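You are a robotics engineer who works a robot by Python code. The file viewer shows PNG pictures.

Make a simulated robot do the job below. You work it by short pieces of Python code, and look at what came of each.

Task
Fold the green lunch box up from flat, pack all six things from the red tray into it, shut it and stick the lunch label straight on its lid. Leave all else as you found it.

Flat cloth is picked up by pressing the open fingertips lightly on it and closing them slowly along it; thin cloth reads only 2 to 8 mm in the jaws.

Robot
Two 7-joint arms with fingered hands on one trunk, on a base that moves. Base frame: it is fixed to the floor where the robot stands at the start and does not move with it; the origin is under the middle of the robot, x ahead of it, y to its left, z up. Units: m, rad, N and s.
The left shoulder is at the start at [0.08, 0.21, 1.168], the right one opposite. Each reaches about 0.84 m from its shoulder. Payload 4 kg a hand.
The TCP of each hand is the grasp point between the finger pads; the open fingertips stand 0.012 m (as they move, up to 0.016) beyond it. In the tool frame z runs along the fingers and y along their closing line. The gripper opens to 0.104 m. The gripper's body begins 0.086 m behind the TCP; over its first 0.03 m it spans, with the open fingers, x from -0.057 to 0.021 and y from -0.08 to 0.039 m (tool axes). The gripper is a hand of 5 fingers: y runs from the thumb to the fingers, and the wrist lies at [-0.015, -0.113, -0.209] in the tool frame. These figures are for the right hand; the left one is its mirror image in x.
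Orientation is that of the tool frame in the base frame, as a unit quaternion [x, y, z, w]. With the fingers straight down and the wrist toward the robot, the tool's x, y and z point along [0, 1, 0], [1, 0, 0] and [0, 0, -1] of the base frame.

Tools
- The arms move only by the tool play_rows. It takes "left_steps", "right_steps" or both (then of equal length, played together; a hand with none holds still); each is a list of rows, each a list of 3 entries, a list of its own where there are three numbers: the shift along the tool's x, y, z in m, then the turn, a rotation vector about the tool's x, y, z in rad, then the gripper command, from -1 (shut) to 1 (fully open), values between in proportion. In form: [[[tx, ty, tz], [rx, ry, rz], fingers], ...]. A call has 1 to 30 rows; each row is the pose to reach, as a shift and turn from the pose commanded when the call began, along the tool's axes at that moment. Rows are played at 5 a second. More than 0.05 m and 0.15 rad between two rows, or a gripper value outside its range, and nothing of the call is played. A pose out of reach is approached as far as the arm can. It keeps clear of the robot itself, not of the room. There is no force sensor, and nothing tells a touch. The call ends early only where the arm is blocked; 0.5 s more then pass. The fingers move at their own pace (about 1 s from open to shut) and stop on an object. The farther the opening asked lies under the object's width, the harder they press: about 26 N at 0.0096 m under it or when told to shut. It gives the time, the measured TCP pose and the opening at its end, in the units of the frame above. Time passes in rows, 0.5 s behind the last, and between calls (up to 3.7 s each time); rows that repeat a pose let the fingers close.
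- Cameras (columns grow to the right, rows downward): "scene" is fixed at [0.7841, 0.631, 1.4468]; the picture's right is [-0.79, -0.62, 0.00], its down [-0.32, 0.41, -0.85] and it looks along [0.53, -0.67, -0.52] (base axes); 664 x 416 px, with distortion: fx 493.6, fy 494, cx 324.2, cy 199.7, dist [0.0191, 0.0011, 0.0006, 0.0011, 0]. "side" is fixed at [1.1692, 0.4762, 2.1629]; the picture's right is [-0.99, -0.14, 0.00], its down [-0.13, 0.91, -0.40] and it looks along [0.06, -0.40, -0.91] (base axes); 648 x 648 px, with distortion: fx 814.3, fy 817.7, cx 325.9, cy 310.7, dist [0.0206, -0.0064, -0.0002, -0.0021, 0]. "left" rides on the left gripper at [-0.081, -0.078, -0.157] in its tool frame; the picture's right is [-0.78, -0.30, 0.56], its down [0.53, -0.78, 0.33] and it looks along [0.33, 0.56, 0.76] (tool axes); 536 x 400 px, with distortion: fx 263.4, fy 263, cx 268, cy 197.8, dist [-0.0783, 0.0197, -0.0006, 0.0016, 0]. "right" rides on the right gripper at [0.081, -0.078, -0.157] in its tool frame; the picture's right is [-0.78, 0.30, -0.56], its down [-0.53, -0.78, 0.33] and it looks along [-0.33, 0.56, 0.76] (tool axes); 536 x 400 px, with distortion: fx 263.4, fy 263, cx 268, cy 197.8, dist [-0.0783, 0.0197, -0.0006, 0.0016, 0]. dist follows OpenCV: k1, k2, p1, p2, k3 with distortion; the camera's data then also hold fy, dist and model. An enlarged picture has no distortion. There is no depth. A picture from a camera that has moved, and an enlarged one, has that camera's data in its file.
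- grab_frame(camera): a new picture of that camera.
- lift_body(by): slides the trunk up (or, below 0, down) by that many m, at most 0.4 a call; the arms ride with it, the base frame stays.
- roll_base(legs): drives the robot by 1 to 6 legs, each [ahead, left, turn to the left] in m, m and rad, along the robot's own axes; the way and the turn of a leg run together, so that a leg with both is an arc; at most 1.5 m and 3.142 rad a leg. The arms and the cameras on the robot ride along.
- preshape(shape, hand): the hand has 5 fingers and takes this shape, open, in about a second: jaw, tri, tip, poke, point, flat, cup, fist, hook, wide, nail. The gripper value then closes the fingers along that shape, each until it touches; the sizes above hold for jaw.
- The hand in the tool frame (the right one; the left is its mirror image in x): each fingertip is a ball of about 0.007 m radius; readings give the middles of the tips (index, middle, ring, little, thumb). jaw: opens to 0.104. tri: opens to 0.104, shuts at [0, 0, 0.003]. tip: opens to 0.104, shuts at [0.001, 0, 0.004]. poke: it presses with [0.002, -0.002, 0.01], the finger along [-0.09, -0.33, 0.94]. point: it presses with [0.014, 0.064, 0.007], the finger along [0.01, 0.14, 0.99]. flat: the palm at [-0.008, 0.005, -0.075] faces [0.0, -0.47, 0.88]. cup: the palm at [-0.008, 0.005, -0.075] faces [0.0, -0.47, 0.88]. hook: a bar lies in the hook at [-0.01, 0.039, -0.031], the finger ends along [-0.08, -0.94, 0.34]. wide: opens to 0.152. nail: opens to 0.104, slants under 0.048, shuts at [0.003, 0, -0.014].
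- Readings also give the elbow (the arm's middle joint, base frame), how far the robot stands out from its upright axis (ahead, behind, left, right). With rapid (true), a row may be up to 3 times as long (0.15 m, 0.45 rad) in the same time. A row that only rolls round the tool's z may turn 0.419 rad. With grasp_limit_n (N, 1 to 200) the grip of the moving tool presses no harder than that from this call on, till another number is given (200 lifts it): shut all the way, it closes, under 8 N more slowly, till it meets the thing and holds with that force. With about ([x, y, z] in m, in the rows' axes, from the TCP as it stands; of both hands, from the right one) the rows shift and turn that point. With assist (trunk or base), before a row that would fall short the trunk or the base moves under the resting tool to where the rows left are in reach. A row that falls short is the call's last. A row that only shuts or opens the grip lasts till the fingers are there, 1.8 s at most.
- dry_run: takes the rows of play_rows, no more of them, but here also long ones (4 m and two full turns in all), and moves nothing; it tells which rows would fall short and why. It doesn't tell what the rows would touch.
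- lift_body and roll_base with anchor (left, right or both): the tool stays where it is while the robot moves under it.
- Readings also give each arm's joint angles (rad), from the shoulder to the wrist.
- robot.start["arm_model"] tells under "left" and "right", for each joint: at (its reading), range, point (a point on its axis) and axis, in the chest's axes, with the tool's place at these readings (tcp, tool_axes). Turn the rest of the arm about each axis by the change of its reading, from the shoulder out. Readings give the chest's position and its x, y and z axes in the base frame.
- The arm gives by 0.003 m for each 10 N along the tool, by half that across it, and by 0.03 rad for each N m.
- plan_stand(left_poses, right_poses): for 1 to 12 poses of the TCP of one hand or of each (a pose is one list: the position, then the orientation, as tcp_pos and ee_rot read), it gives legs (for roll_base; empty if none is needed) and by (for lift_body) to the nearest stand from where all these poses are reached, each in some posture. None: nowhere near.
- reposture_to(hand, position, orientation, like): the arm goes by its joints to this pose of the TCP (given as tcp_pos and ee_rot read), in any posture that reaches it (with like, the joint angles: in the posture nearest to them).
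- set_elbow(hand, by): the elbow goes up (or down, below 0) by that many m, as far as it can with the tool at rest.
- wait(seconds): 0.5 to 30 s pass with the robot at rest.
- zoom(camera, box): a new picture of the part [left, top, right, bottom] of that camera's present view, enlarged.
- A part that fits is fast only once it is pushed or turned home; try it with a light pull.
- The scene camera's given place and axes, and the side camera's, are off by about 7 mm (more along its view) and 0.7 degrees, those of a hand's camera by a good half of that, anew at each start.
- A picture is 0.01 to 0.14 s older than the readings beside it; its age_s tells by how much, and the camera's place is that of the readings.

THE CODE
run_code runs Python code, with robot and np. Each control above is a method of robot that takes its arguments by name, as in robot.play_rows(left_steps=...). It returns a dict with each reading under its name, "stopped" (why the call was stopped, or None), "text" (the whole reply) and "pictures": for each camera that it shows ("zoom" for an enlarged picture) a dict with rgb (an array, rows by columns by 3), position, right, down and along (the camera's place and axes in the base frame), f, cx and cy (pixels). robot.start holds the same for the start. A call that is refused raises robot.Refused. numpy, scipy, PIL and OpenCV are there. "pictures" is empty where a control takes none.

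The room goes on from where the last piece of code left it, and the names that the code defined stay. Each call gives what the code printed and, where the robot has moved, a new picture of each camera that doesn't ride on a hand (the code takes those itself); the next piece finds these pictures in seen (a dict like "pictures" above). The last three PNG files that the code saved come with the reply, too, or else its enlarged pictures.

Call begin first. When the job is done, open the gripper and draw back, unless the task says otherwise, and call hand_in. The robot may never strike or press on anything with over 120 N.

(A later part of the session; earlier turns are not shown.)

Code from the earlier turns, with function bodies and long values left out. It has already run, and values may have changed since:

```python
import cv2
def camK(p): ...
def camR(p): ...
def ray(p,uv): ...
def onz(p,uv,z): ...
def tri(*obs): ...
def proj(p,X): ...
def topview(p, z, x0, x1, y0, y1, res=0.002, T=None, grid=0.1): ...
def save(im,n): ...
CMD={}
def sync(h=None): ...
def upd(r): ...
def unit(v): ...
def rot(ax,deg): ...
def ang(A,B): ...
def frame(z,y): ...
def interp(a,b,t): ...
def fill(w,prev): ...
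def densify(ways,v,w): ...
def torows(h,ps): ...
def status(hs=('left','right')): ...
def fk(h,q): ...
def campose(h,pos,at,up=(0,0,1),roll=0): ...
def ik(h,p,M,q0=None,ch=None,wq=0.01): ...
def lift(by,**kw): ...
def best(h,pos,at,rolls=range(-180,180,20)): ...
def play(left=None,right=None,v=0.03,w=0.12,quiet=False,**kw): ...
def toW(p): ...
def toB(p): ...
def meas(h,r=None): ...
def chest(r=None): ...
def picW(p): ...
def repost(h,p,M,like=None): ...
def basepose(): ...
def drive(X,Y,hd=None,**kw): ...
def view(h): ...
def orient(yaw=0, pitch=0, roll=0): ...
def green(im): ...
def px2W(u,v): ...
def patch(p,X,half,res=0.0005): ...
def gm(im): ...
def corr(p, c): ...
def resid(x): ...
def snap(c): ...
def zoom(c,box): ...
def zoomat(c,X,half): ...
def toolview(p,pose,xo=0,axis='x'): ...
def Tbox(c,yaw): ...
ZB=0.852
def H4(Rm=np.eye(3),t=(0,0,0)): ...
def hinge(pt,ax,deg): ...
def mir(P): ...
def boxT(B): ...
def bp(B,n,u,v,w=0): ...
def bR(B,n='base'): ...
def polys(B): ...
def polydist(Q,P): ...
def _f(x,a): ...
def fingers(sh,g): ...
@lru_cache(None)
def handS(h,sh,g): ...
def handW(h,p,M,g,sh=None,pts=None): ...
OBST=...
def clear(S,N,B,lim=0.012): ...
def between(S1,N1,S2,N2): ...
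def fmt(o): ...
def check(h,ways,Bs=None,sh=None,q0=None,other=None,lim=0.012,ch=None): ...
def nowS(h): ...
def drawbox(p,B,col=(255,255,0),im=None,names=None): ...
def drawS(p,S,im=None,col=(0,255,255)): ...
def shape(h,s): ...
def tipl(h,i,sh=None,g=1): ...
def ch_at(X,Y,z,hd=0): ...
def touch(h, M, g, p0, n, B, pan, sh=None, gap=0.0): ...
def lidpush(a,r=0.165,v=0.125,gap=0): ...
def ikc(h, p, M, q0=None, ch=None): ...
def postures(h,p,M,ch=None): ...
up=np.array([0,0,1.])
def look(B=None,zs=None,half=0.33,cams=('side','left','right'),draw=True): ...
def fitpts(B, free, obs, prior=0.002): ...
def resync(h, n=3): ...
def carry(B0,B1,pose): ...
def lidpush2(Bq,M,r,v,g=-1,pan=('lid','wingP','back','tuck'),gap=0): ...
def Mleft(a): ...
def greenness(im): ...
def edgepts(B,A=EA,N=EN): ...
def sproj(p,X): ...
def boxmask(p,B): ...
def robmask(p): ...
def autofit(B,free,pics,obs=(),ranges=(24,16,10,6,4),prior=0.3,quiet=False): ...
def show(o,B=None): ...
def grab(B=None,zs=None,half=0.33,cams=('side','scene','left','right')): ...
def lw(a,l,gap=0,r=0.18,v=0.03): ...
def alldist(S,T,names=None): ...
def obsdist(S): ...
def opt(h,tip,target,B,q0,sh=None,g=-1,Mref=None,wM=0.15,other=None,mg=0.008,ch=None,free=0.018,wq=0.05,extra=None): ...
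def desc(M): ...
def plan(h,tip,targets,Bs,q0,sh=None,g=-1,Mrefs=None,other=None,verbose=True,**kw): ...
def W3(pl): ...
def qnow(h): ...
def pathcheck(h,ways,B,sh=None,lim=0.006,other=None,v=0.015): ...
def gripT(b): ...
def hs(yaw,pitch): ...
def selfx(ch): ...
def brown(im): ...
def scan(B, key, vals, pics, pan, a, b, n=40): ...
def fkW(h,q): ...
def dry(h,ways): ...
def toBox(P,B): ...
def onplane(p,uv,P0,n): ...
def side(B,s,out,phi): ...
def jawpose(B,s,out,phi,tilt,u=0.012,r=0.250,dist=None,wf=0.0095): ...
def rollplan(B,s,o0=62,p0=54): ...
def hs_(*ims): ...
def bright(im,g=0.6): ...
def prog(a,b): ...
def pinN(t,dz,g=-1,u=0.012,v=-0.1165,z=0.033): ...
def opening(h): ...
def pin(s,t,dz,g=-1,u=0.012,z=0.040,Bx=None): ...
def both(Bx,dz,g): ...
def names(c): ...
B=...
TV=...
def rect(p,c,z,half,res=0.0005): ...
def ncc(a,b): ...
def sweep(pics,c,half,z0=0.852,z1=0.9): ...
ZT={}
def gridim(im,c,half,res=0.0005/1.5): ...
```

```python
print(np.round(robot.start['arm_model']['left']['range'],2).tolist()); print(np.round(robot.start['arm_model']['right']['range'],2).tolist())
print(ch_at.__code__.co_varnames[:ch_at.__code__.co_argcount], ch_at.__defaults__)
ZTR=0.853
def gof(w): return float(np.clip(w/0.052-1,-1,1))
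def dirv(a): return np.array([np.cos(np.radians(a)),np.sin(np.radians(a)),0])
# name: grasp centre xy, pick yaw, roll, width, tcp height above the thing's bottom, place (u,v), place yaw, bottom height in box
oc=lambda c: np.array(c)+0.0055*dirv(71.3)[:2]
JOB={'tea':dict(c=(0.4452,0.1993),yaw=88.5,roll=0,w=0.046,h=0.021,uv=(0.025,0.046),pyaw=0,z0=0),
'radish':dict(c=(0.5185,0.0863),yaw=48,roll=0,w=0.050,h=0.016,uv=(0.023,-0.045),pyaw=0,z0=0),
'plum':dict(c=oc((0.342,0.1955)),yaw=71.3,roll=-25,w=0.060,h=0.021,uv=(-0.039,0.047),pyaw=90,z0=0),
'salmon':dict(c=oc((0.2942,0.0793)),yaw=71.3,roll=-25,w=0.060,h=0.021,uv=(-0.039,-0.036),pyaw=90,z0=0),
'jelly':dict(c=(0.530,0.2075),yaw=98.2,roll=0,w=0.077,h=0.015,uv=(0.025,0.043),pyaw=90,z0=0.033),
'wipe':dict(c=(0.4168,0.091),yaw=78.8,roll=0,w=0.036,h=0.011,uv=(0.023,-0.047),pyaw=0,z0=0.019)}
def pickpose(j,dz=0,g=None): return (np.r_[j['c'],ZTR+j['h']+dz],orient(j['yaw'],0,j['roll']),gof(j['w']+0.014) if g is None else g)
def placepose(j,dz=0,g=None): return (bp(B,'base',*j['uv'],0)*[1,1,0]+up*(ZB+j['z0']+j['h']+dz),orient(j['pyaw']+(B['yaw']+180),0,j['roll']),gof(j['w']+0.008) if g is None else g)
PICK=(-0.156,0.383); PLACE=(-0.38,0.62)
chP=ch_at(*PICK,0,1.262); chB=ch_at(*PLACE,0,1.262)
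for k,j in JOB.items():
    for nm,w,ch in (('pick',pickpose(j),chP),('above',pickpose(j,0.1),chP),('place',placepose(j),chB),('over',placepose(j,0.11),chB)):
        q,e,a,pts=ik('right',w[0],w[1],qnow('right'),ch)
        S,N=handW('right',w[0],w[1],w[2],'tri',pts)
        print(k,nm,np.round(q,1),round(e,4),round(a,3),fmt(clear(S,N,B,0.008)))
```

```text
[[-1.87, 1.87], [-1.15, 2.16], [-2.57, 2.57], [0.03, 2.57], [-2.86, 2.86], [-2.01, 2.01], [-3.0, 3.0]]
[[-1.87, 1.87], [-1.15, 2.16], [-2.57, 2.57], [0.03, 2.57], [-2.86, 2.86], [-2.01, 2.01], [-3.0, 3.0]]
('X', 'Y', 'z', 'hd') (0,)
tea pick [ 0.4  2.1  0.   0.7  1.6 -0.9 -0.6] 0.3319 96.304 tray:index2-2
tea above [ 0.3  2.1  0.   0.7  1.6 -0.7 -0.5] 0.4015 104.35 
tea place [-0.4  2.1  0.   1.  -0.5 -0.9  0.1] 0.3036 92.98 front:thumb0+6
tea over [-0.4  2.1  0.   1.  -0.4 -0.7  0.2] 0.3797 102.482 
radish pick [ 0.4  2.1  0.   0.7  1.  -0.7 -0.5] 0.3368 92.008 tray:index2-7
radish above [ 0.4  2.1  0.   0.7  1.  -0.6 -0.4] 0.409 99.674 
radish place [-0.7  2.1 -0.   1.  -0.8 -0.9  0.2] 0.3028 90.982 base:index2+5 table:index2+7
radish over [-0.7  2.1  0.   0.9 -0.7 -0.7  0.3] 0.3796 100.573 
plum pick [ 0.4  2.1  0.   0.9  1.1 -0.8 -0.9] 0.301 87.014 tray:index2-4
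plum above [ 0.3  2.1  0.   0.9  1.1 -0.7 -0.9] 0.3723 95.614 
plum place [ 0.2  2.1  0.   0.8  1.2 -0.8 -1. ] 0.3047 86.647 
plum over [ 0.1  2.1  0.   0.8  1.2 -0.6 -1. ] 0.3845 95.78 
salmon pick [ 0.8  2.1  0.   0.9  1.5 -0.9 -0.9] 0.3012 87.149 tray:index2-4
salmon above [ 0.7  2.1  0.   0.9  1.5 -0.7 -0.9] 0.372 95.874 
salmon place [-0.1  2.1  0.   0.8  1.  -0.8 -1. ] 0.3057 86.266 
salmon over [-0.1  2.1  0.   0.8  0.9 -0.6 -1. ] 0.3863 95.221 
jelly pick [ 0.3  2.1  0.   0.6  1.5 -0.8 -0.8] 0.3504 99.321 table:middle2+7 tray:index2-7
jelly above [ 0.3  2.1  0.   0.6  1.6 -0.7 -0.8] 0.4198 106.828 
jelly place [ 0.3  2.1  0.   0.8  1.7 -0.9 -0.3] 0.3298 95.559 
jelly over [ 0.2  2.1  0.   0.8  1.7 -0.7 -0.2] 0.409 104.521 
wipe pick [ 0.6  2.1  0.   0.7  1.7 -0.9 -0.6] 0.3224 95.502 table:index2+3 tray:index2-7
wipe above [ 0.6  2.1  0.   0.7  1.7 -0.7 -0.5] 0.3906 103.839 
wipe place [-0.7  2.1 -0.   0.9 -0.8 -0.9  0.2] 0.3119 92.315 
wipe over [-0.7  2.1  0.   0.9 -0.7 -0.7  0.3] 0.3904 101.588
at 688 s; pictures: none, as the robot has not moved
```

```python
chP=ch_at(*PICK,1.262); chB=ch_at(*PLACE,1.262)
for k,j in JOB.items():
    for nm,w,ch in (('pick',pickpose(j),chP),('above',pickpose(j,0.1),chP),('place',placepose(j),chB),('over',placepose(j,0.11),chB)):
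        q,e,a,pts=ik('right',w[0],w[1],qnow('right'),ch)
        S,N=handW('right',w[0],w[1],w[2],'tri',pts)
        print(k,nm,np.round(q,1),round(e,4),round(a,3),fmt(clear(S,N,B,0.008)))
for p_,M_ in (((0.12,0.80,1.03),orient(-60,10,0)),((0.15,0.85,1.03),orient(-50,20,0)),((0.15,0.85,1.0),orient(-70,20,0))):
    q,e,a,pts=ik('left',np.array(p_),M_,qnow('left')); S,N=handW('left',np.array(p_),M_,0,'jaw',pts); print(p_,np.round(q,2),round(e,4),fmt(clear(S,N,B,0.1)))
```

```text
tea pick [ 0.3  1.  -0.6  0.5  1.2 -1.5 -1.6] 0.0 0.01 tray:index2-2
tea above [ 0.4  1.1 -0.6  0.7  1.2 -1.7 -1.4] 0.0 0.007 
tea place [ 0.8  0.3 -1.3  1.8 -0.1 -1.3  0.5] 0.0 0.002 front:thumb0+6
tea over [ 0.6  0.6 -1.1  2.   0.2 -1.7  0.7] 0.0 0.002 
radish pick [ 0.4  1.2 -0.5  0.2  1.1 -1.1 -1.3] 0.0001 0.018 tray:index2-7
radish above [ 0.5  1.2 -0.6  0.5  1.1 -1.3 -1.1] 0.0 0.009 
radish place [ 0.3  0.5 -1.2  1.7 -0.1 -1.4  0.9] 0.0 0.002 base:index2+5 table:index2+7
radish over [ 0.2  0.7 -1.1  1.8  0.1 -1.7  0.9] 0.0 0.002 
plum pick [ 1.2  0.5 -1.3  1.7  0.9 -1.1 -1.2] 0.0 0.005 tray:index2-4
plum above [ 1.   0.7 -1.1  1.8  0.9 -1.3 -1. ] 0.0 0.003 
plum place [ 0.7  0.6 -1.1  1.4  1.  -1.2 -1.5] 0.0 0.005 
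plum over [ 0.7  0.8 -1.   1.6  1.1 -1.4 -1.2] 0.0 0.004 
salmon pick [ 1.4  0.3 -1.   1.7  0.9 -1.4 -1.7] 0.0 0.005 tray:index2-4
salmon above [ 1.3  0.5 -1.   1.8  1.1 -1.6 -1.4] 0.0 0.004 
salmon place [ 0.5  0.6 -1.2  1.4  1.  -1.  -1.2] 0.0 0.005 
salmon over [ 0.5  0.8 -1.   1.6  1.  -1.2 -1. ] 0.0 0.004 
jelly pick [ 0.1  1.3 -0.4  0.1  1.  -1.3 -2. ] 0.0304 10.052 table:middle2+7 tray:index2-7
jelly above [ 0.1  1.4 -0.4  0.1  1.  -1.5 -1.9] 0.0212 7.218 
jelly place [ 0.6  0.7 -1.   1.4  1.2 -1.6 -1.2] 0.0 0.004 
jelly over [ 0.6  0.9 -0.8  1.5  1.3 -1.7 -0.9] 0.0 0.003 
wipe pick [ 0.6  1.  -0.6  0.6  1.2 -1.5 -1.6] 0.0 0.008 table:index2+3 tray:index2-7
wipe above [ 0.6  1.1 -0.6  0.8  1.2 -1.7 -1.4] 0.0 0.006 
wipe place [ 0.3  0.5 -1.2  1.7 -0.  -1.4  0.9] 0.0 0.002 
wipe over [ 0.2  0.7 -1.1  1.8  0.2 -1.8  0.9] 0.0 0.002 
(0.12, 0.8, 1.03) [ 1.84  0.85 -0.96  1.68  1.71 -1.99 -1.23] 0.0 lid:middle0+93 tuck:middle0+98 wingN:ring1+43
(0.15, 0.85, 1.03) [ 1.76  0.84 -0.8   1.42  1.71 -1.93 -1.29] 0.0 wingN:index1+79
(0.15, 0.85, 1.0) [ 1.68  1.01 -1.05  1.17  1.86 -1.99 -1.63] 0.0 wingN:middle1+74
at 688 s; pictures: none, as the robot has not moved
```

```python
PICK=(-0.105,0.385); chP=ch_at(*PICK,1.262)
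JOB['jelly']['roll']=-10; JOB['jelly']['h']=0.0155
for k,j in JOB.items():
    for nm,w,ch in (('pick',pickpose(j),chP),('above',pickpose(j,0.1),chP)):
        q,e,a,pts=ik('right',w[0],w[1],qnow('right'),ch)
        print(k,nm,np.round(q,1),round(e,4),round(a,3))
for p_,M_ in (((0.15,0.88,1.03),orient(0,30,0)),((0.15,0.88,1.05),orient(10,50,0)),((0.15,0.86,1.03),orient(-20,30,0)),((0.12,0.86,1.03),orient(-20,10,0))):
    q,e,a,pts=ik('left',np.array(p_),M_,qnow('left')); S,N=handW('left',np.array(p_)+[0.05,0,0],M_,0,'jaw',pts+np.array([0.05,0,0])); print(p_,np.round(q,2),round(e,4),fmt(clear(S,N,B,0.1)))
```

```text
tea pick [ 0.5  0.9 -0.7  0.9  1.2 -1.5 -1.5] 0.0 0.006
tea above [ 0.5  1.  -0.7  1.   1.2 -1.7 -1.3] 0.0 0.005
radish pick [ 0.6  0.9 -0.7  0.7  1.1 -1.2 -1.1] 0.0 0.006
radish above [ 0.6  1.  -0.7  0.9  1.1 -1.4 -0.9] 0.0 0.005
plum pick [ 1.1  0.1 -1.   1.8  0.6 -1.4 -1.5] 0.0 0.006
plum above [ 1.2  0.5 -1.3  2.   0.9 -1.4 -1. ] 0.0 0.004
salmon pick [ 1.4  0.1 -0.7  1.8  0.8 -1.6 -1.9] 0.0 0.005
salmon above [ 1.5  0.4 -1.   2.   1.  -1.7 -1.5] 0.0 0.004
jelly pick [ 0.2  1.1 -0.5  0.3  1.1 -1.4 -2. ] 0.0001 0.017
jelly above [ 0.3  1.2 -0.6  0.6  1.2 -1.6 -1.7] 0.0 0.009
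wipe pick [ 0.8  0.8 -0.7  0.9  1.2 -1.6 -1.5] 0.0 0.005
wipe above [ 0.8  0.9 -0.7  1.1  1.2 -1.8 -1.3] 0.0 0.004
(0.15, 0.88, 1.03) [ 1.85  0.32 -0.43  1.88  1.27 -1.62 -0.94] 0.0 base:elbow+87 front:elbow+37 feN:elbow+40 outN:elbow+38 strN:elbow+40 innN:elbow+41 table:elbow+70
(0.15, 0.88, 1.05) [ 1.85  0.05 -0.28  1.94  1.46 -1.43 -1.15] 0.0 base:elbow+65 front:elbow+10 strP:elbow+100 innP:elbow+99 feN:elbow+51 outN:elbow+48 strN:elbow+45 innN:elbow+45 table:elbow+53
(0.15, 0.86, 1.03) [ 1.85  0.48 -0.53  1.69  1.5  -1.78 -1.08] 0.0 front:elbow+62 feN:elbow+64 outN:elbow+62 strN:elbow+65 innN:elbow+68 table:elbow+92
(0.12, 0.86, 1.03) [ 1.85  0.62 -0.61  1.81  1.32 -1.91 -0.91] 0.0 front:elbow+95 feN:elbow+96 wingN:index1+96 outN:elbow+94 strN:elbow+97
at 688 s; pictures: none, as the robot has not moved
```

```python
RNG=np.array(robot.start['arm_model']['left']['range'])
res=[]
for X_ in (0.10,0.15,0.2):
  for Y_ in (0.82,0.87,0.92):
    for yw in (-40,-60,-80):
      for pt in (20,40):
        p_=np.array([X_,Y_,1.06]); M_=orient(yw,pt,0)
        q,e,a,pts=ik('left',p_,M_,qnow('left'))
        if e>0.001: continue
        mg=np.min(np.minimum(q-RNG[:,0],RNG[:,1]-q))
        d=np.array([0.05,0,0]); S,N=handW('left',p_+d,M_,0,'jaw',pts+d); c=clear(S,N,B,0.2)
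        res.append((min(v[1] for v in c.values()),round(mg,2),X_,Y_,yw,pt,np.round(q,1)))
for r in sorted([r for r in res if r[1]>0.06],key=lambda r:-r[0])[:6]: print(r)
```

```text
(np.float64(154.3), np.float64(0.09), 0.15, 0.92, -40, 40, array([ 1.7,  0.9, -0.6,  1.1,  1.9, -1.9, -1.4]))
(np.float64(153.6), np.float64(0.12), 0.15, 0.92, -40, 20, array([ 1.7,  1. , -0.7,  1.2,  1.7, -1.9, -1.3]))
(np.float64(144.6), np.float64(0.18), 0.2, 0.92, -40, 40, array([ 1.6,  0.9, -0.6,  1. ,  1.9, -1.8, -1.4]))
(np.float64(136.1), np.float64(0.21), 0.2, 0.92, -40, 20, array([ 1.6,  1. , -0.7,  1.2,  1.7, -1.8, -1.3]))
(np.float64(117.3), np.float64(0.18), 0.2, 0.87, -40, 40, array([ 1.7,  0.8, -0.7,  1.3,  1.9, -1.8, -1.3]))
(np.float64(106.2), np.float64(0.2), 0.2, 0.87, -40, 20, array([ 1.7,  0.9, -0.8,  1.4,  1.7, -1.8, -1.1]))
at 688 s; pictures: none, as the robot has not moved
```

```python
wl_=[(np.array([0.13,0.80,1.06]),orient(-45,10,0),0),(np.array([0.15,0.92,1.06]),orient(-40,20,0),0)]
ok=pathcheck('left',wl_,B,'jaw') and play(left=wl_,v=0.03)
if ok:
    drive(*PICK,0); resync(['left','right'])
    j=JOB['tea']
    wr_=[pickpose(j,0.10),pickpose(j,0.045)]
    if pathcheck('right',wr_,B,'tri') and play(right=wr_,v=0.03):
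        robot.wait(seconds=0.5); pc=snap('right'); save(pc['rgb'],'a.png')
        save(gridim(rect(pc,j['c'],0.886,0.06,0.0003),j['c'],0.06),'b.png')
```

```text
path left clear miss 0.002 q_end [ 1.7  1.  -0.7  1.2  1.7 -1.9 -1.3]
left p [0.1481 0.9203 1.0604] err mm [-1.9  0.3  0.4] deg 0.4 open 0.0516 q [ 1.73  0.96 -0.68  1.25  1.69 -1.92 -1.27]
None [] [-0.1082  0.3849 -0.2873]
path right clear  q_end [ 0.6  1.  -0.9  1.   1.3 -1.6 -1.4]
right p [0.4456 0.198  0.9177] err mm [ 0.4 -1.3 -1.3] deg 0.2 open 0.0607 q [ 0.58  0.98 -0.93  0.98  1.36 -1.55 -1.37]
at 699 s; pictures: scene, side, a.png, b.png
```

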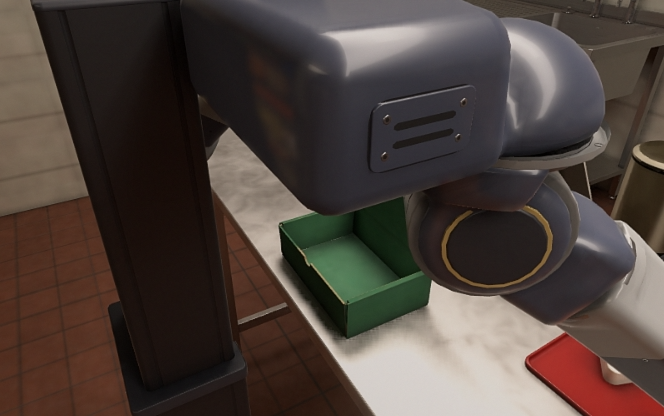

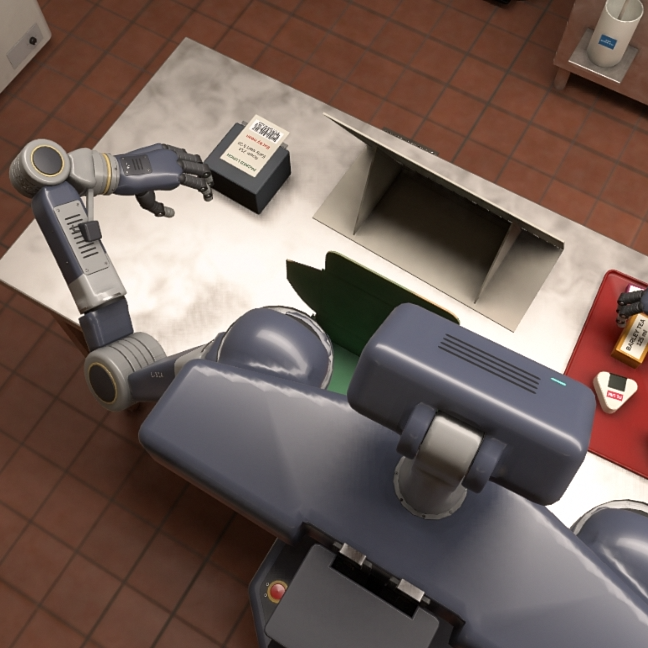

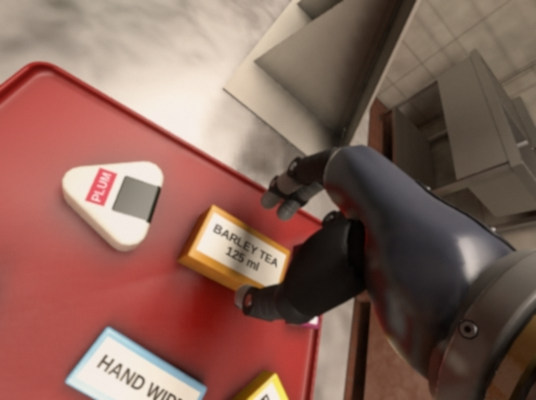

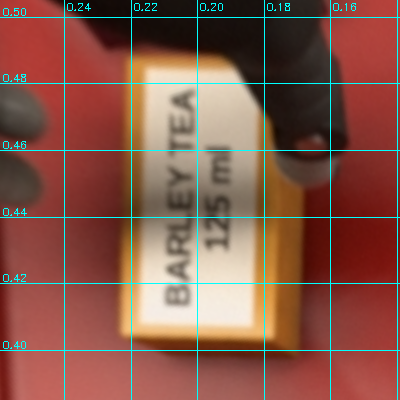

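```python
def dograsp(j,force=9):
    if not play(right=[pickpose(j,0.015)],v=0.012,quiet=True): return False
    if not play(right=[pickpose(j,0)],v=0.005): return False
    gc=gof(j['w']-0.012); j['gc']=gc
    play(right=[pickpose(j,0,gof(j['w']+0.004)),pickpose(j,0,gc),pickpose(j,0,gc),pickpose(j,0,gc)],grasp_limit_n=force,quiet=True)
    r=upd(robot.wait(seconds=0.5)); print('opening',opening('right'),np.round(np.array(r['right_fingertips'])[[0,1,4]]*1000,1).tolist())
    j['pg']=meas('right')
    ok=play(right=[pickpose(j,0.006,gc)],v=0.003,quiet=True) and play(right=[pickpose(j,0.05,gc)],v=0.01)
    return ok
ok=dograsp(j,10)
pc=snap('right'); save(pc['rgb'],'a.png')
```

```text
right p [0.4453 0.1974 0.8735] err mm [ 0.1 -1.9 -0.5] deg 0.2 open 0.0607 q [ 0.56  0.92 -0.94  0.89  1.34 -1.48 -1.47]
opening 0.0424 [[9.4, 28.6, 3.7], [-8.9, 27.7, 4.2], [-0.8, -29.5, 3.0]]
right p [0.4456 0.1973 0.9235] err mm [ 0.4 -2.  -0.5] deg 0.2 open 0.0426 q [ 0.59  0.99 -0.93  0.99  1.37 -1.56 -1.36]
at 705 s; pictures: scene, side, a.png
```

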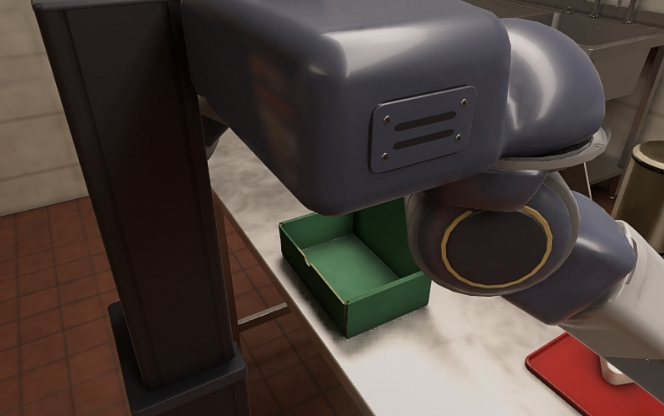

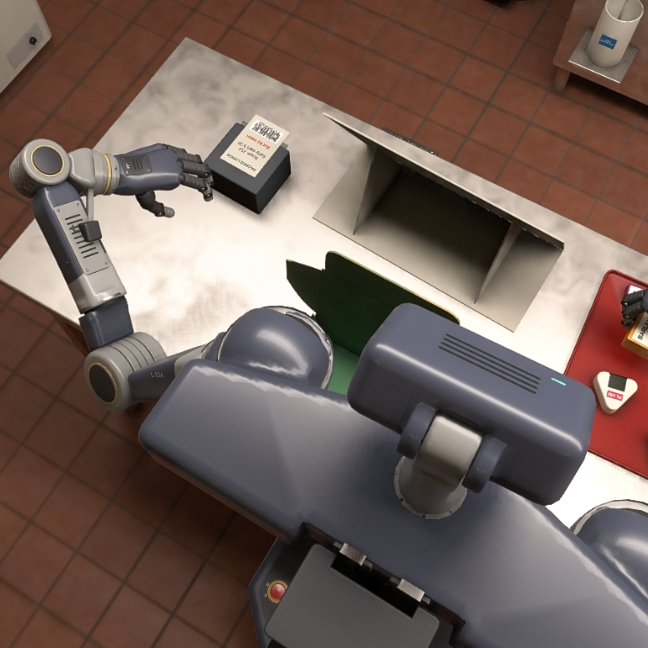

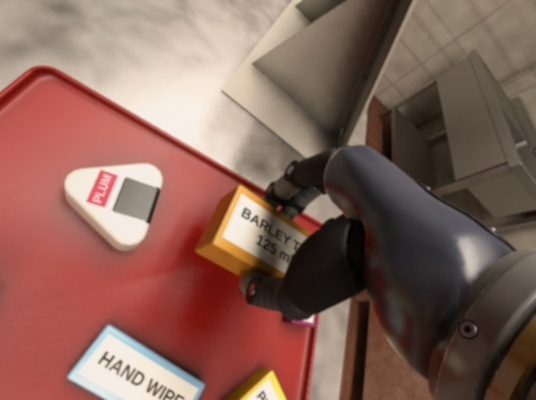

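```python
def drivecheck(X,Y,lim=0.03):
    b=basepose(); d=np.array([X-b[0],Y-b[1],0]); worst={}
    for h in ('left','right'):
        S,N=nowS(h)
        for f in np.linspace(0,1,15):
            S2=S.copy(); S2[:,:3]+=d*f
            for k,v_ in clear(S2,N,B,lim).items():
                if (h,k) not in worst or v_[1]<worst[h,k][1]: worst[h,k]=v_
    if worst: print('drive',worst)
    return not worst
def tobox(j):
    gc=j['gc']
    w=[pickpose(j,0.11,gc),(np.array([0.31,0.10,1.0]),orient(50,0,j['roll']),gc)]
    if not(pathcheck('right',w,B,'tri') and play(right=w,v=0.025,w=0.1,quiet=True) and drivecheck(*PLACE)): return False
    drive(*PLACE,0); resync(['left','right'])
    pp=placepose(j,0,gc); zh=ZB+0.072+j['h']+0.025
    w=[(np.array([0.07,pp[0][1]-0.04,zh+0.015]),pp[1],gc),(np.r_[pp[0][:2],zh],pp[1],gc)]
    return pathcheck('right',w,B,'tri') and play(right=w,v=0.02,w=0.1)
def look(half=0.18):
    z=zoomat('side',bp(B,'base',0,0,0.03),half); save(bright(z['rgb']),'a.png')
    save(np.hstack([bright(snap('right')['rgb']),bright(snap('left')['rgb'])]),'b.png'); return z
ok=tobox(j); print(ok,opening('right')); look();
```

```text
path right clear  q_end [ 1.2  0.7 -0.9  1.8  1.2 -1.8 -0.7]
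None [] [-0.3771  0.6196 -0.4019]
path right clear  q_end [ 0.6  0.5 -1.1  2.   0.1 -1.7  0.6]
right p [0.0868 0.5137 0.9689] err mm [ 0.7  1.3 -1.1] deg 0.4 open 0.0422 q [ 0.57  0.54 -1.11  1.98  0.13 -1.66  0.65]
True 0.0422
at 716 s; pictures: scene, side, a.png, b.png
```

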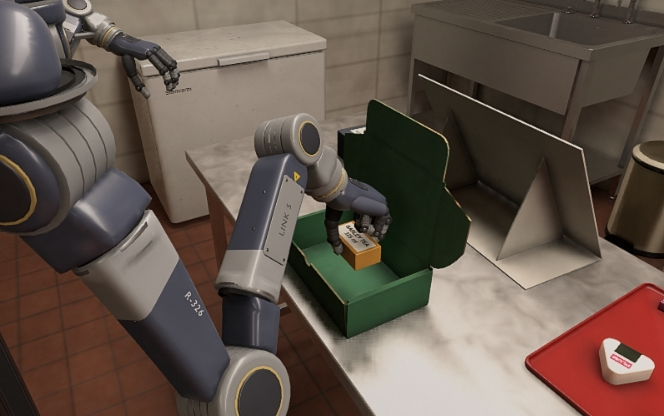

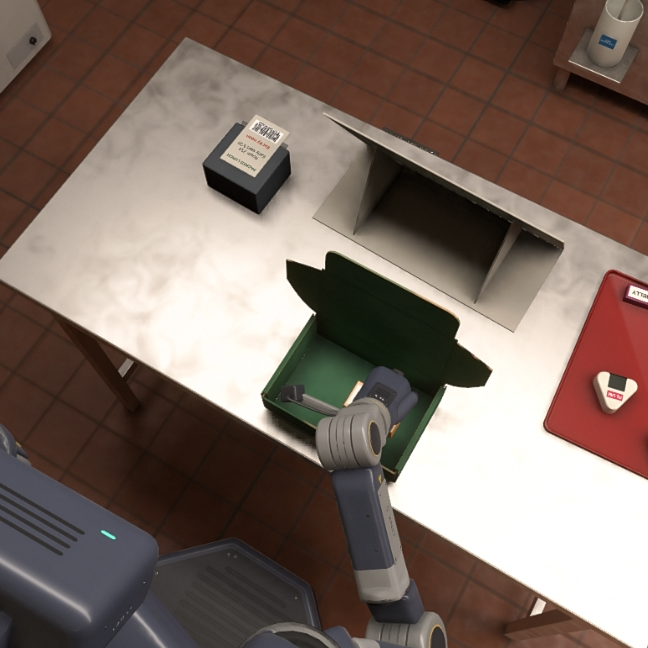

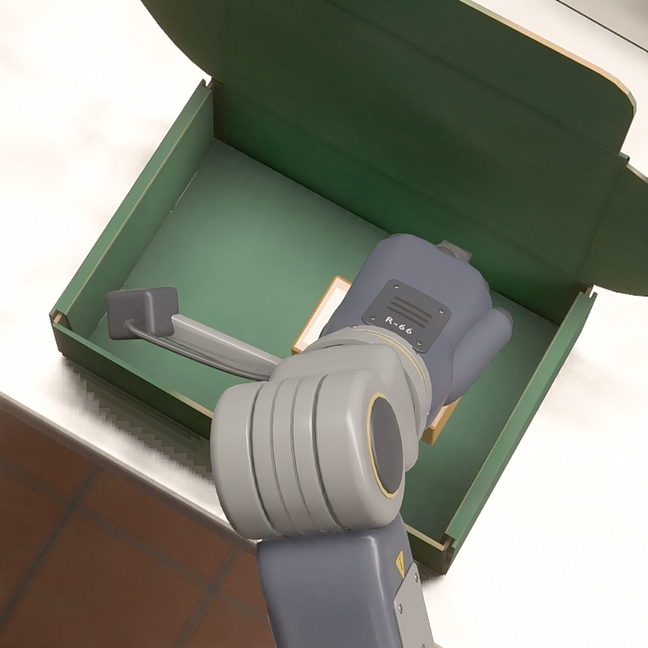

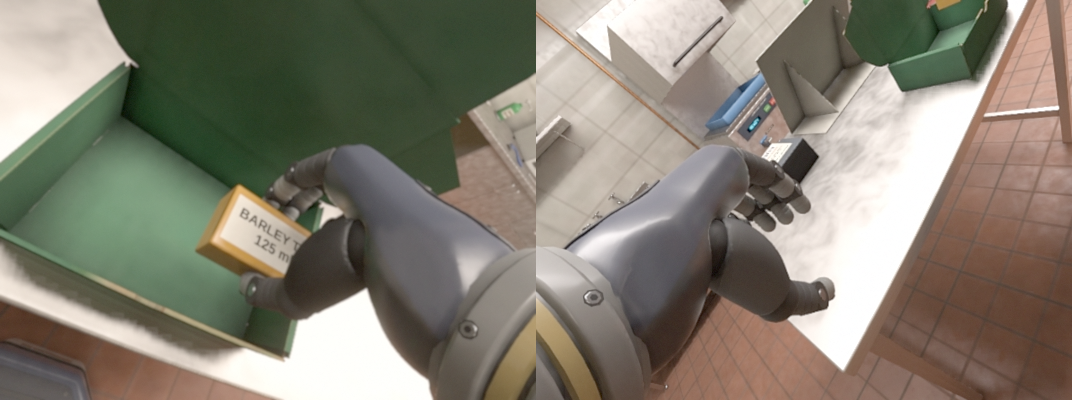

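```python
def doplace(j,extra_=0.0015,wopen=0.008):
    gc=j['gc']
    if not play(right=[placepose(j,0.012,gc)],v=0.015,quiet=True): return False
    if not play(right=[placepose(j,-extra_,gc)],v=0.004): return False
    go=gof(j['w']+wopen)
    play(right=[placepose(j,-extra_,gof(j['w']+0.002)),placepose(j,-extra_,go),placepose(j,-extra_,go)],quiet=True)
    pp=placepose(j,0,go); zh=ZB+0.072+0.05
    ok=play(right=[placepose(j,0.03,go)],v=0.008,quiet=True) and play(right=[(np.r_[pp[0][:2],zh],pp[1],go)],v=0.02)
    return ok
def away(j):
    p,M,g=CMD['right']
    w=[(np.array([0.06,min(p[1],0.5),1.0]),M,g),(np.array([0.035,0.335,1.0]),orient(50,0,0),g)]
    return pathcheck('right',w,B,'tri') and play(right=w,v=0.03,quiet=True)
ok=doplace(j); pc=snap('right')
if ok: ok=away(j)
z=look(); save(bright(pc['rgb']),'b.png')
```

```text
right p [0.0859 0.514  0.8722] err mm [-0.1  1.6  0.7] deg 0.3 open 0.0429 q [ 0.8   0.28 -1.31  1.82 -0.05 -1.32  0.56]
right p [0.0869 0.5126 0.9709] err mm [ 0.9  0.3 -3.1] deg 0.2 open 0.0539 q [ 0.57  0.56 -1.11  1.98  0.15 -1.67  0.66]
path right clear  q_end [ 1.2  0.7 -0.9  1.9  1.1 -1.8 -0.7]
at 725 s; pictures: scene, side, a.png, b.png
```

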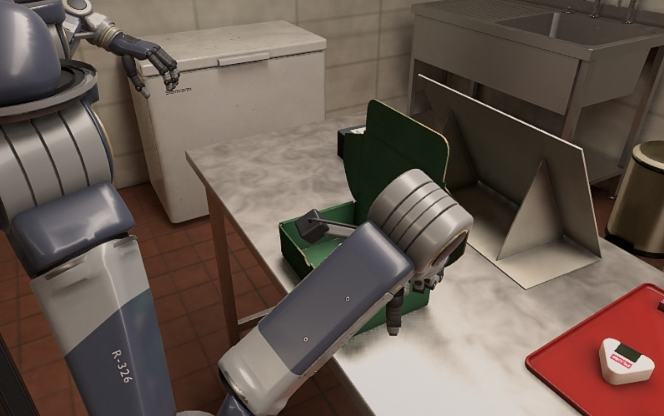

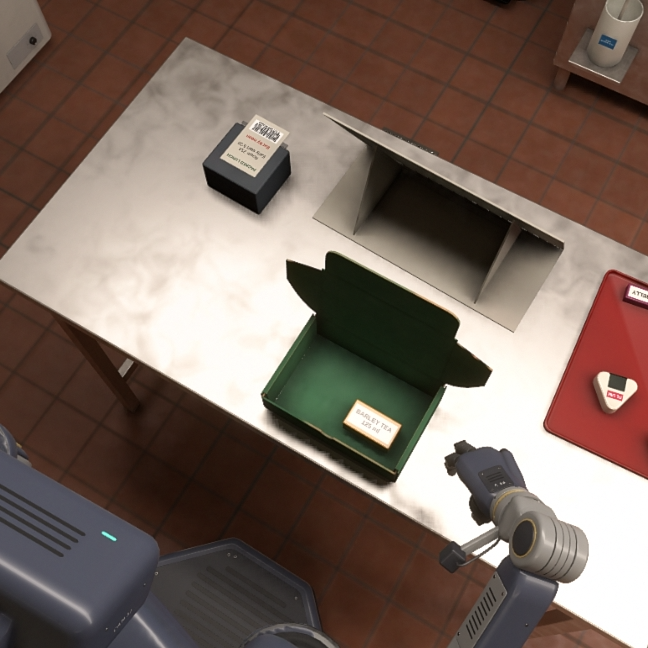

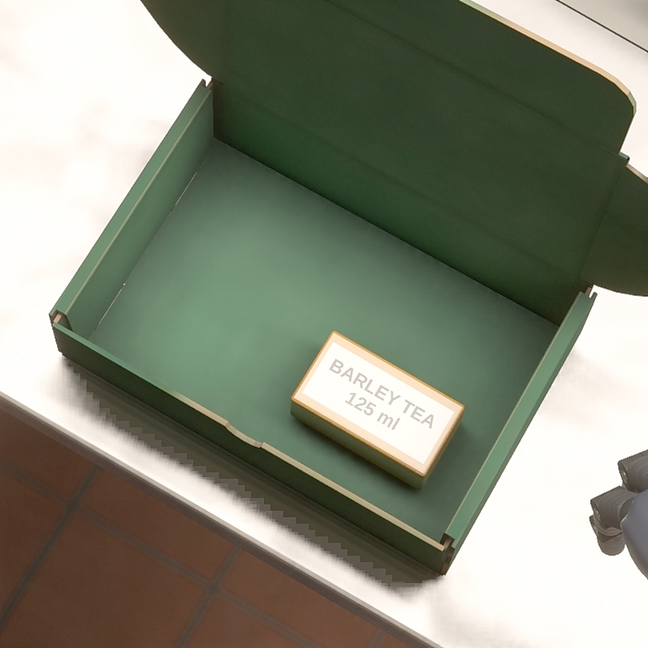

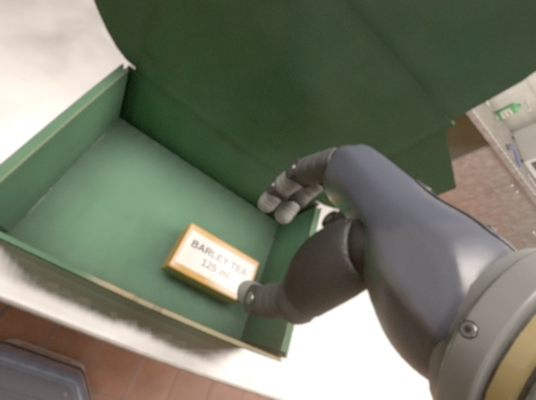

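```python
def topick(k,wo=0.014):
    j=JOB[k]; j['wo']=wo
    if not drivecheck(*PICK): return False
    drive(*PICK,0); resync(['left','right'])
    w=[pickpose(j,0.10),pickpose(j,0.045)]
    if not(pathcheck('right',w,B,'tri') and play(right=w,v=0.03)): return False
    robot.wait(seconds=0.5); pc=snap('right')
    im=gridim(rect(pc,j['c'],ZT[k],0.06,0.0003),j['c'],0.06)
    p,M,g=pickpose(j,0)
    for t in ([0.009,1],[-0.009,1],[0,-1]):
        q=p+M@np.array([t[0],t[1]*((j['w']+wo)/2+0.007),0.004])
        cv2.circle(im,(int((j['c'][1]+0.06-q[1])/0.0003),int((j['c'][0]+0.06-q[0])/0.0003)),23,(0,255,0),1)
    save(np.hstack([pc['rgb'],im]),'a.png'); return True
def pickpose(j,dz=0,g=None): return (np.r_[j['c'],ZTR+j['h']+dz],orient(j['yaw'],0,j['roll']),gof(j['w']+j.get('wo',0.014)) if g is None else g)
print(topick('radish',0.010)); j=JOB['radish']
```

```text
None [] [-0.1022  0.3819  0.1138]
path right clear  q_end [ 0.7  1.  -0.8  0.9  1.2 -1.3 -1. ]
right p [0.5205 0.0877 0.9169] err mm [2.  1.4 2.9] deg 0.0 open 0.0588 q [ 0.68  0.98 -0.8   0.88  1.17 -1.28 -0.99]
True
at 732 s; pictures: scene, side, a.png
```

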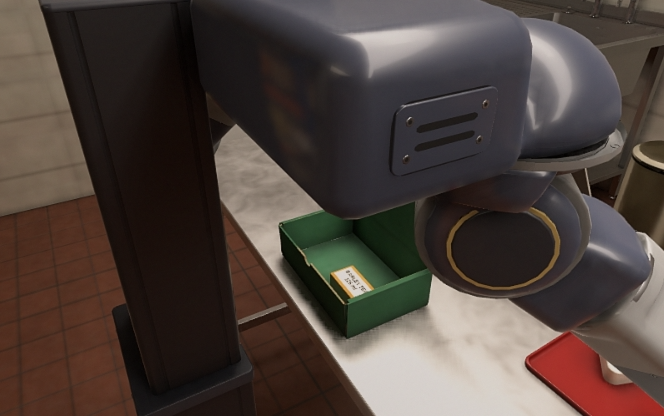

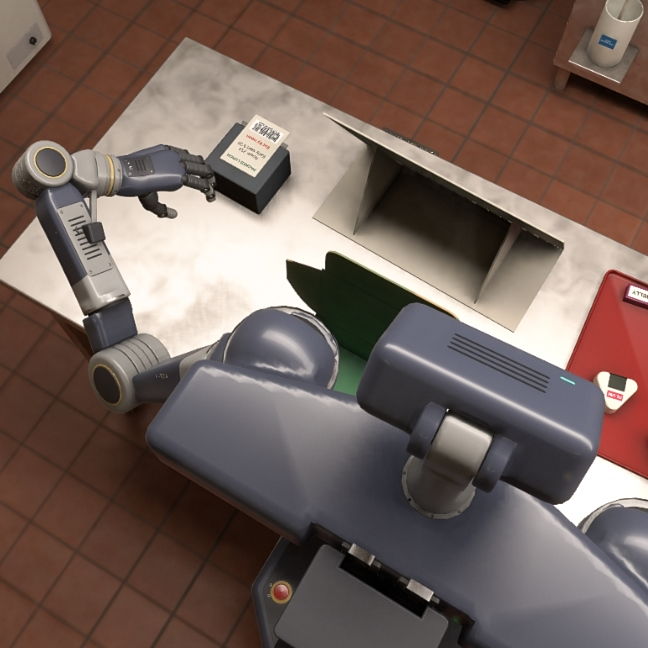

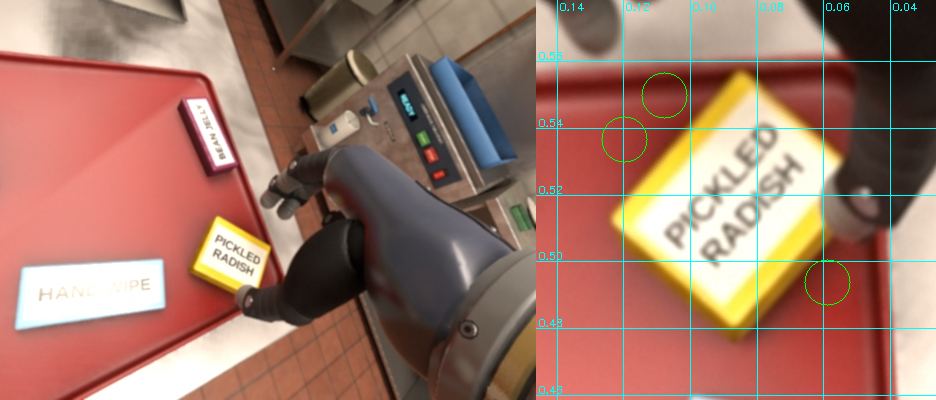

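```python
def dograsp(j,force=9):
    if not play(right=[pickpose(j,0.022)],v=0.012,quiet=True): return False
    e=meas('right')[0]-pickpose(j,0.022)[0]; e[2]=0
    c0=np.array(j['c']); j['c']=c0-e[:2]
    play(right=[pickpose(j,0.02)],v=0.012,quiet=True)
    if not play(right=[pickpose(j,0)],v=0.005,quiet=True): return False
    print('at',np.round(meas('right')[0],4),'want',np.round(c0,4),ZTR+j['h'])
    gc=gof(j['w']-0.012); j['gc']=gc
    play(right=[pickpose(j,0,gof(j['w']+0.004)),pickpose(j,0,gc),pickpose(j,0,gc),pickpose(j,0,gc)],grasp_limit_n=force,quiet=True)
    r=upd(robot.wait(seconds=0.5)); print('opening',opening('right'),np.round(np.array(r['right_fingertips'])[[0,1,4]]*1000,1).tolist())
    j['zg']=meas('right')[0][2]
    ok=play(right=[pickpose(j,0.006,gc)],v=0.003,quiet=True) and play(right=[pickpose(j,0.05,gc)],v=0.01)
    return ok
j['c']=np.array([0.5185,0.0863])+0.002*np.array([-0.743,0.669])
ok=dograsp(j,9)
pc=snap('right'); save(pc['rgb'],'a.png')
```

```text
at [0.5147 0.0878 0.8681] want [0.517  0.0876] 0.869
opening 0.0454 [[8.0, 30.9, 4.4], [-8.6, 30.2, 4.7], [0.0, -30.8, 3.1]]
right p [0.5147 0.0877 0.9193] err mm [-1.1  0.   0.3] deg 0.2 open 0.0454 q [ 0.7   0.97 -0.81  0.92  1.17 -1.29 -0.97]
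at 739 s; pictures: scene, side, a.png
```

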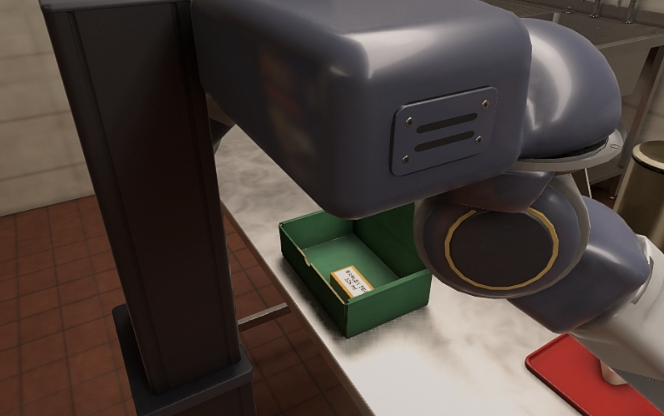

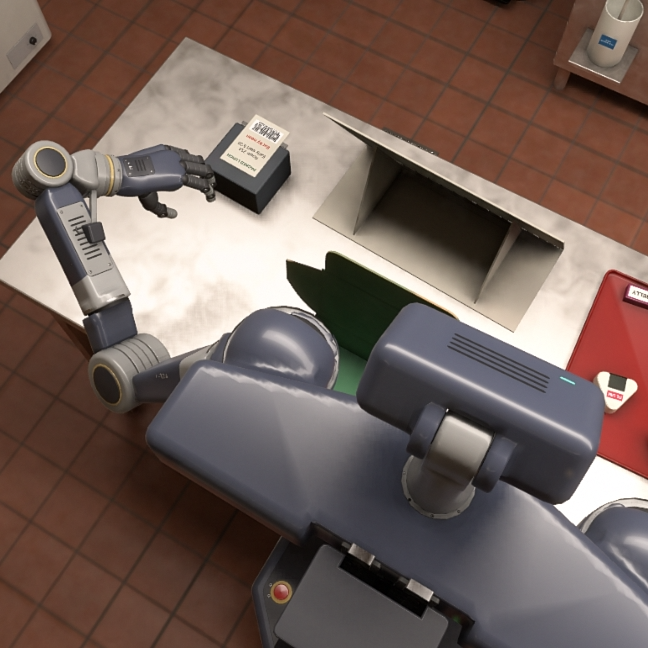

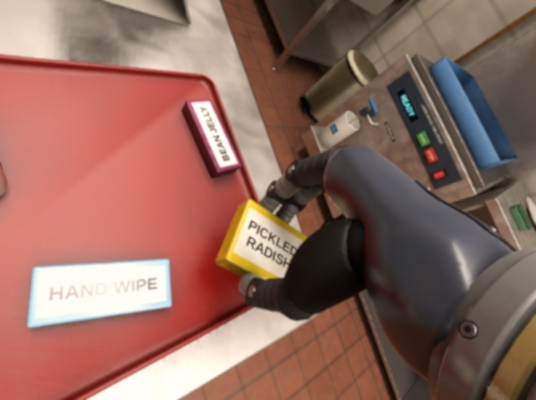

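```python
j['uv']=(0.023,-0.048)
ok=tobox(j); print(opening('right'))
if ok and opening('right')>0.04:
    ok=doplace(j,0.002); pc=snap('right')
    if ok: ok=away(j)
z=look(); save(bright(pc['rgb']),'b.png')
```

```text
path right clear  q_end [ 1.2  0.7 -0.9  1.9  1.1 -1.8 -0.7]
None [] [-0.3748  0.6154  0.0565]
path right clear  q_end [ 0.2  0.7 -1.1  1.8  0.1 -1.7  0.9]
right p [0.0863 0.6097 0.9655] err mm [-1.1  3.3  0.5] deg 0.2 open 0.0446 q [ 0.18  0.66 -1.07  1.81  0.07 -1.73  0.93]
0.0446
right p [0.0858 0.6073 0.8683] err mm [-1.6  0.9  2.3] deg 0.2 open 0.0451 q [ 0.31  0.46 -1.22  1.66 -0.09 -1.42  0.95]
right p [0.0854 0.6079 0.9726] err mm [-1.9  1.5 -1.4] deg 0.2 open 0.0579 q [ 0.18  0.67 -1.06  1.83  0.08 -1.74  0.93]
path right clear  q_end [ 1.2  0.6 -0.8  1.9  1.1 -1.8 -0.7]
at 760 s; pictures: scene, side, a.png, b.png
```

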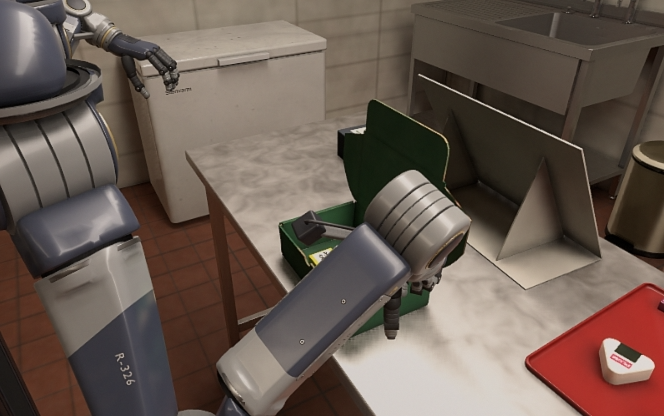

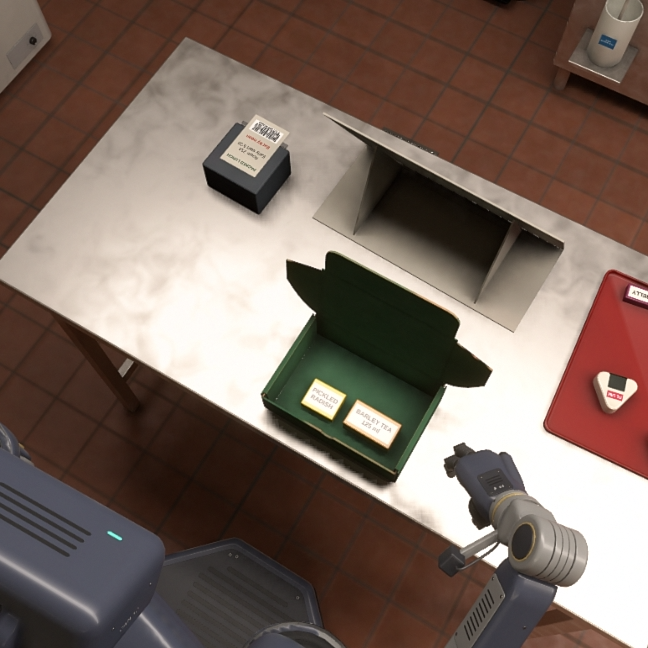

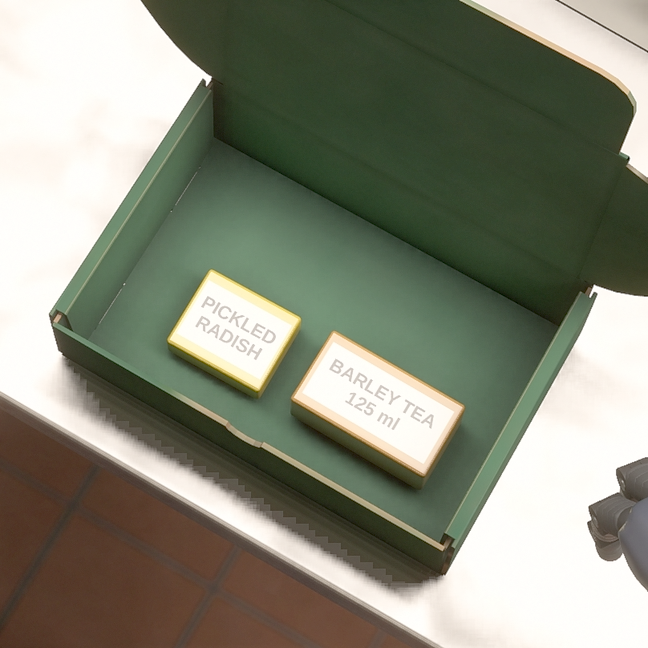

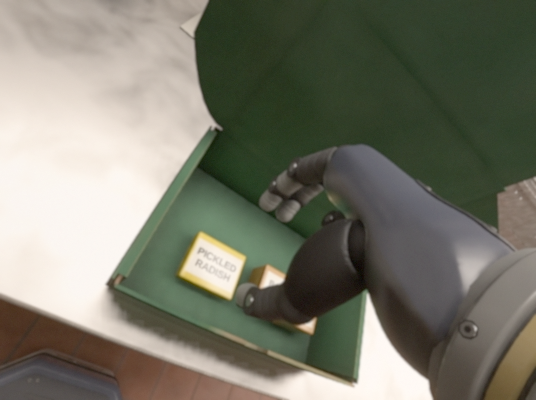

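```python
def inbox(pic,uv,z): return np.round(toBox(onz(pic,uv,z),B),4)
try:
    print([inbox(z,uv,ZB+0.033) for uv in [(333,331),(464,405),(426,477),(291,399)]])
    print([inbox(z,uv,ZB+0.019) for uv in [(211,269),(301,318),(260,393),(167,341)]])
    print([inbox(z,uv,ZB) for uv in [(215,137),(559,326)]])
except Exception as e: print(repr(e))
print(topick('plum',0.016)); j=JOB['plum']
```

```text
[array([0.0012, 0.0058, 0.033 ]), array([0.0021, 0.0882, 0.033 ]), array([0.0476, 0.0893, 0.033 ]), array([0.0464, 0.0049, 0.033 ])]
[array([-0.0003, -0.0735,  0.019 ]), array([-0.0006, -0.0152,  0.019 ]), array([ 0.0485, -0.0134,  0.019 ]), array([ 0.0486, -0.0733,  0.019 ])]
[array([-0.0774, -0.1165,  0.    ]), array([-0.0753,  0.111 , -0.    ])]
None [] [-0.0975  0.3878 -0.4592]
path right clear  q_end [ 1.4  0.2 -1.3  2.   0.7 -1.4 -1.3]
right p [0.3422 0.2003 0.9198] err mm [-1.5 -0.4  0.8] deg 0.4 open 0.0764 q [ 1.4   0.19 -1.27  1.98  0.71 -1.44 -1.35]
True
at 766 s; pictures: scene, side, a.png
```

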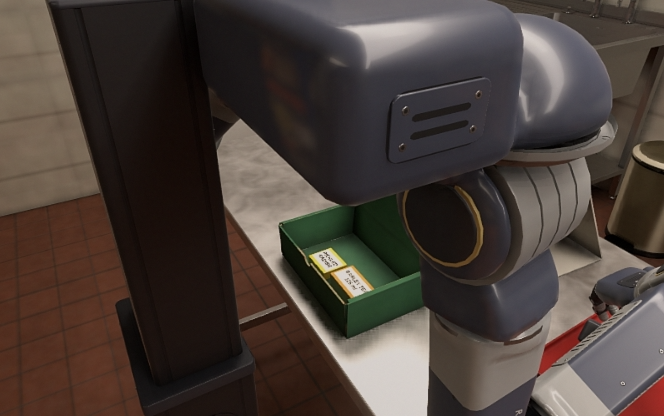

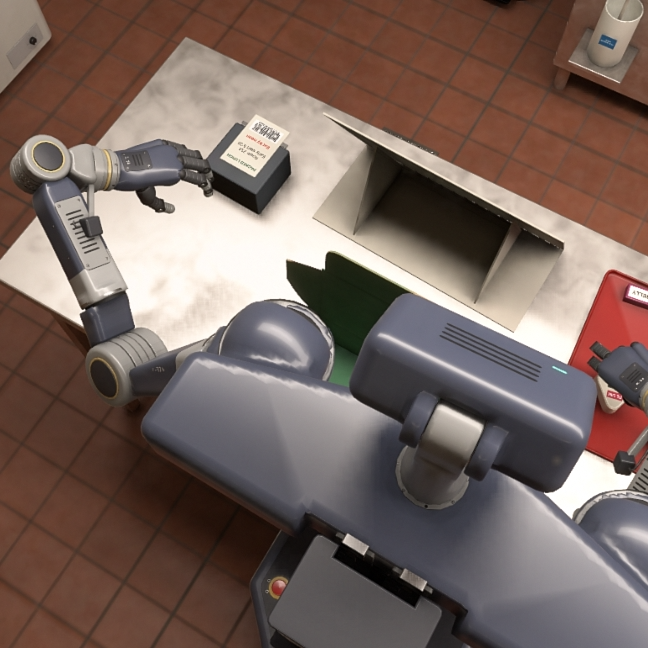

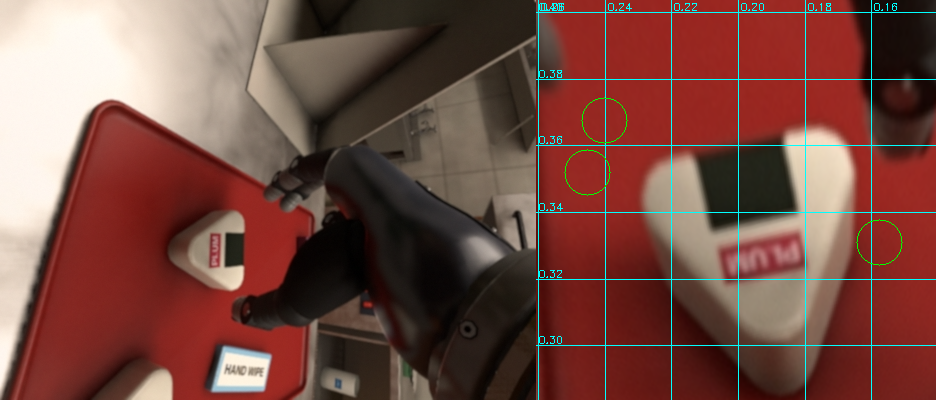

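```python
pc=snap('right')
for pics in ([pc,TV[4]],[pc,TV[3]],[pc,TV[0]],[pc,TV[2]]):
    print(sweep(pics,(0.338,0.194),0.02,0.87,0.895))
print(np.round(pc['position'],3),[np.round(t['position'],3) for t in TV])
zs=zoomat('side',np.array([0.34,0.195,0.88]),0.08)
ims=[gridim(rect(p_,(0.338,0.194),0.881,0.05,0.00025),(0.338,0.194),0.05) for p_ in (pc,TV[4],TV[3])]
save(np.hstack(ims),'a.png')
pathcheck('right',[pickpose(j,0)],B,'tri',lim=0.08)
```

```text
(np.float64(0.878), np.float64(0.9124743783250383))
(np.float64(0.879), np.float64(0.6924088351142957))
(np.float64(0.877), np.float64(0.40195373565268017))
(np.float64(0.883), np.float64(0.2433662720542851))
[0.183 0.171 1.026] [array([0.195, 0.002, 1.177]), array([0.35 , 0.001, 1.157]), array([0.398, 0.171, 1.158]), array([0.257, 0.069, 1.157]), array([0.252, 0.2  , 1.157])]
path right table:index2@2/3+11 tray:index2@2/3-4  q_end [ 1.5  0.  -1.2  1.9  0.6 -1.4 -1.6]
at 766 s; pictures: a.png
```

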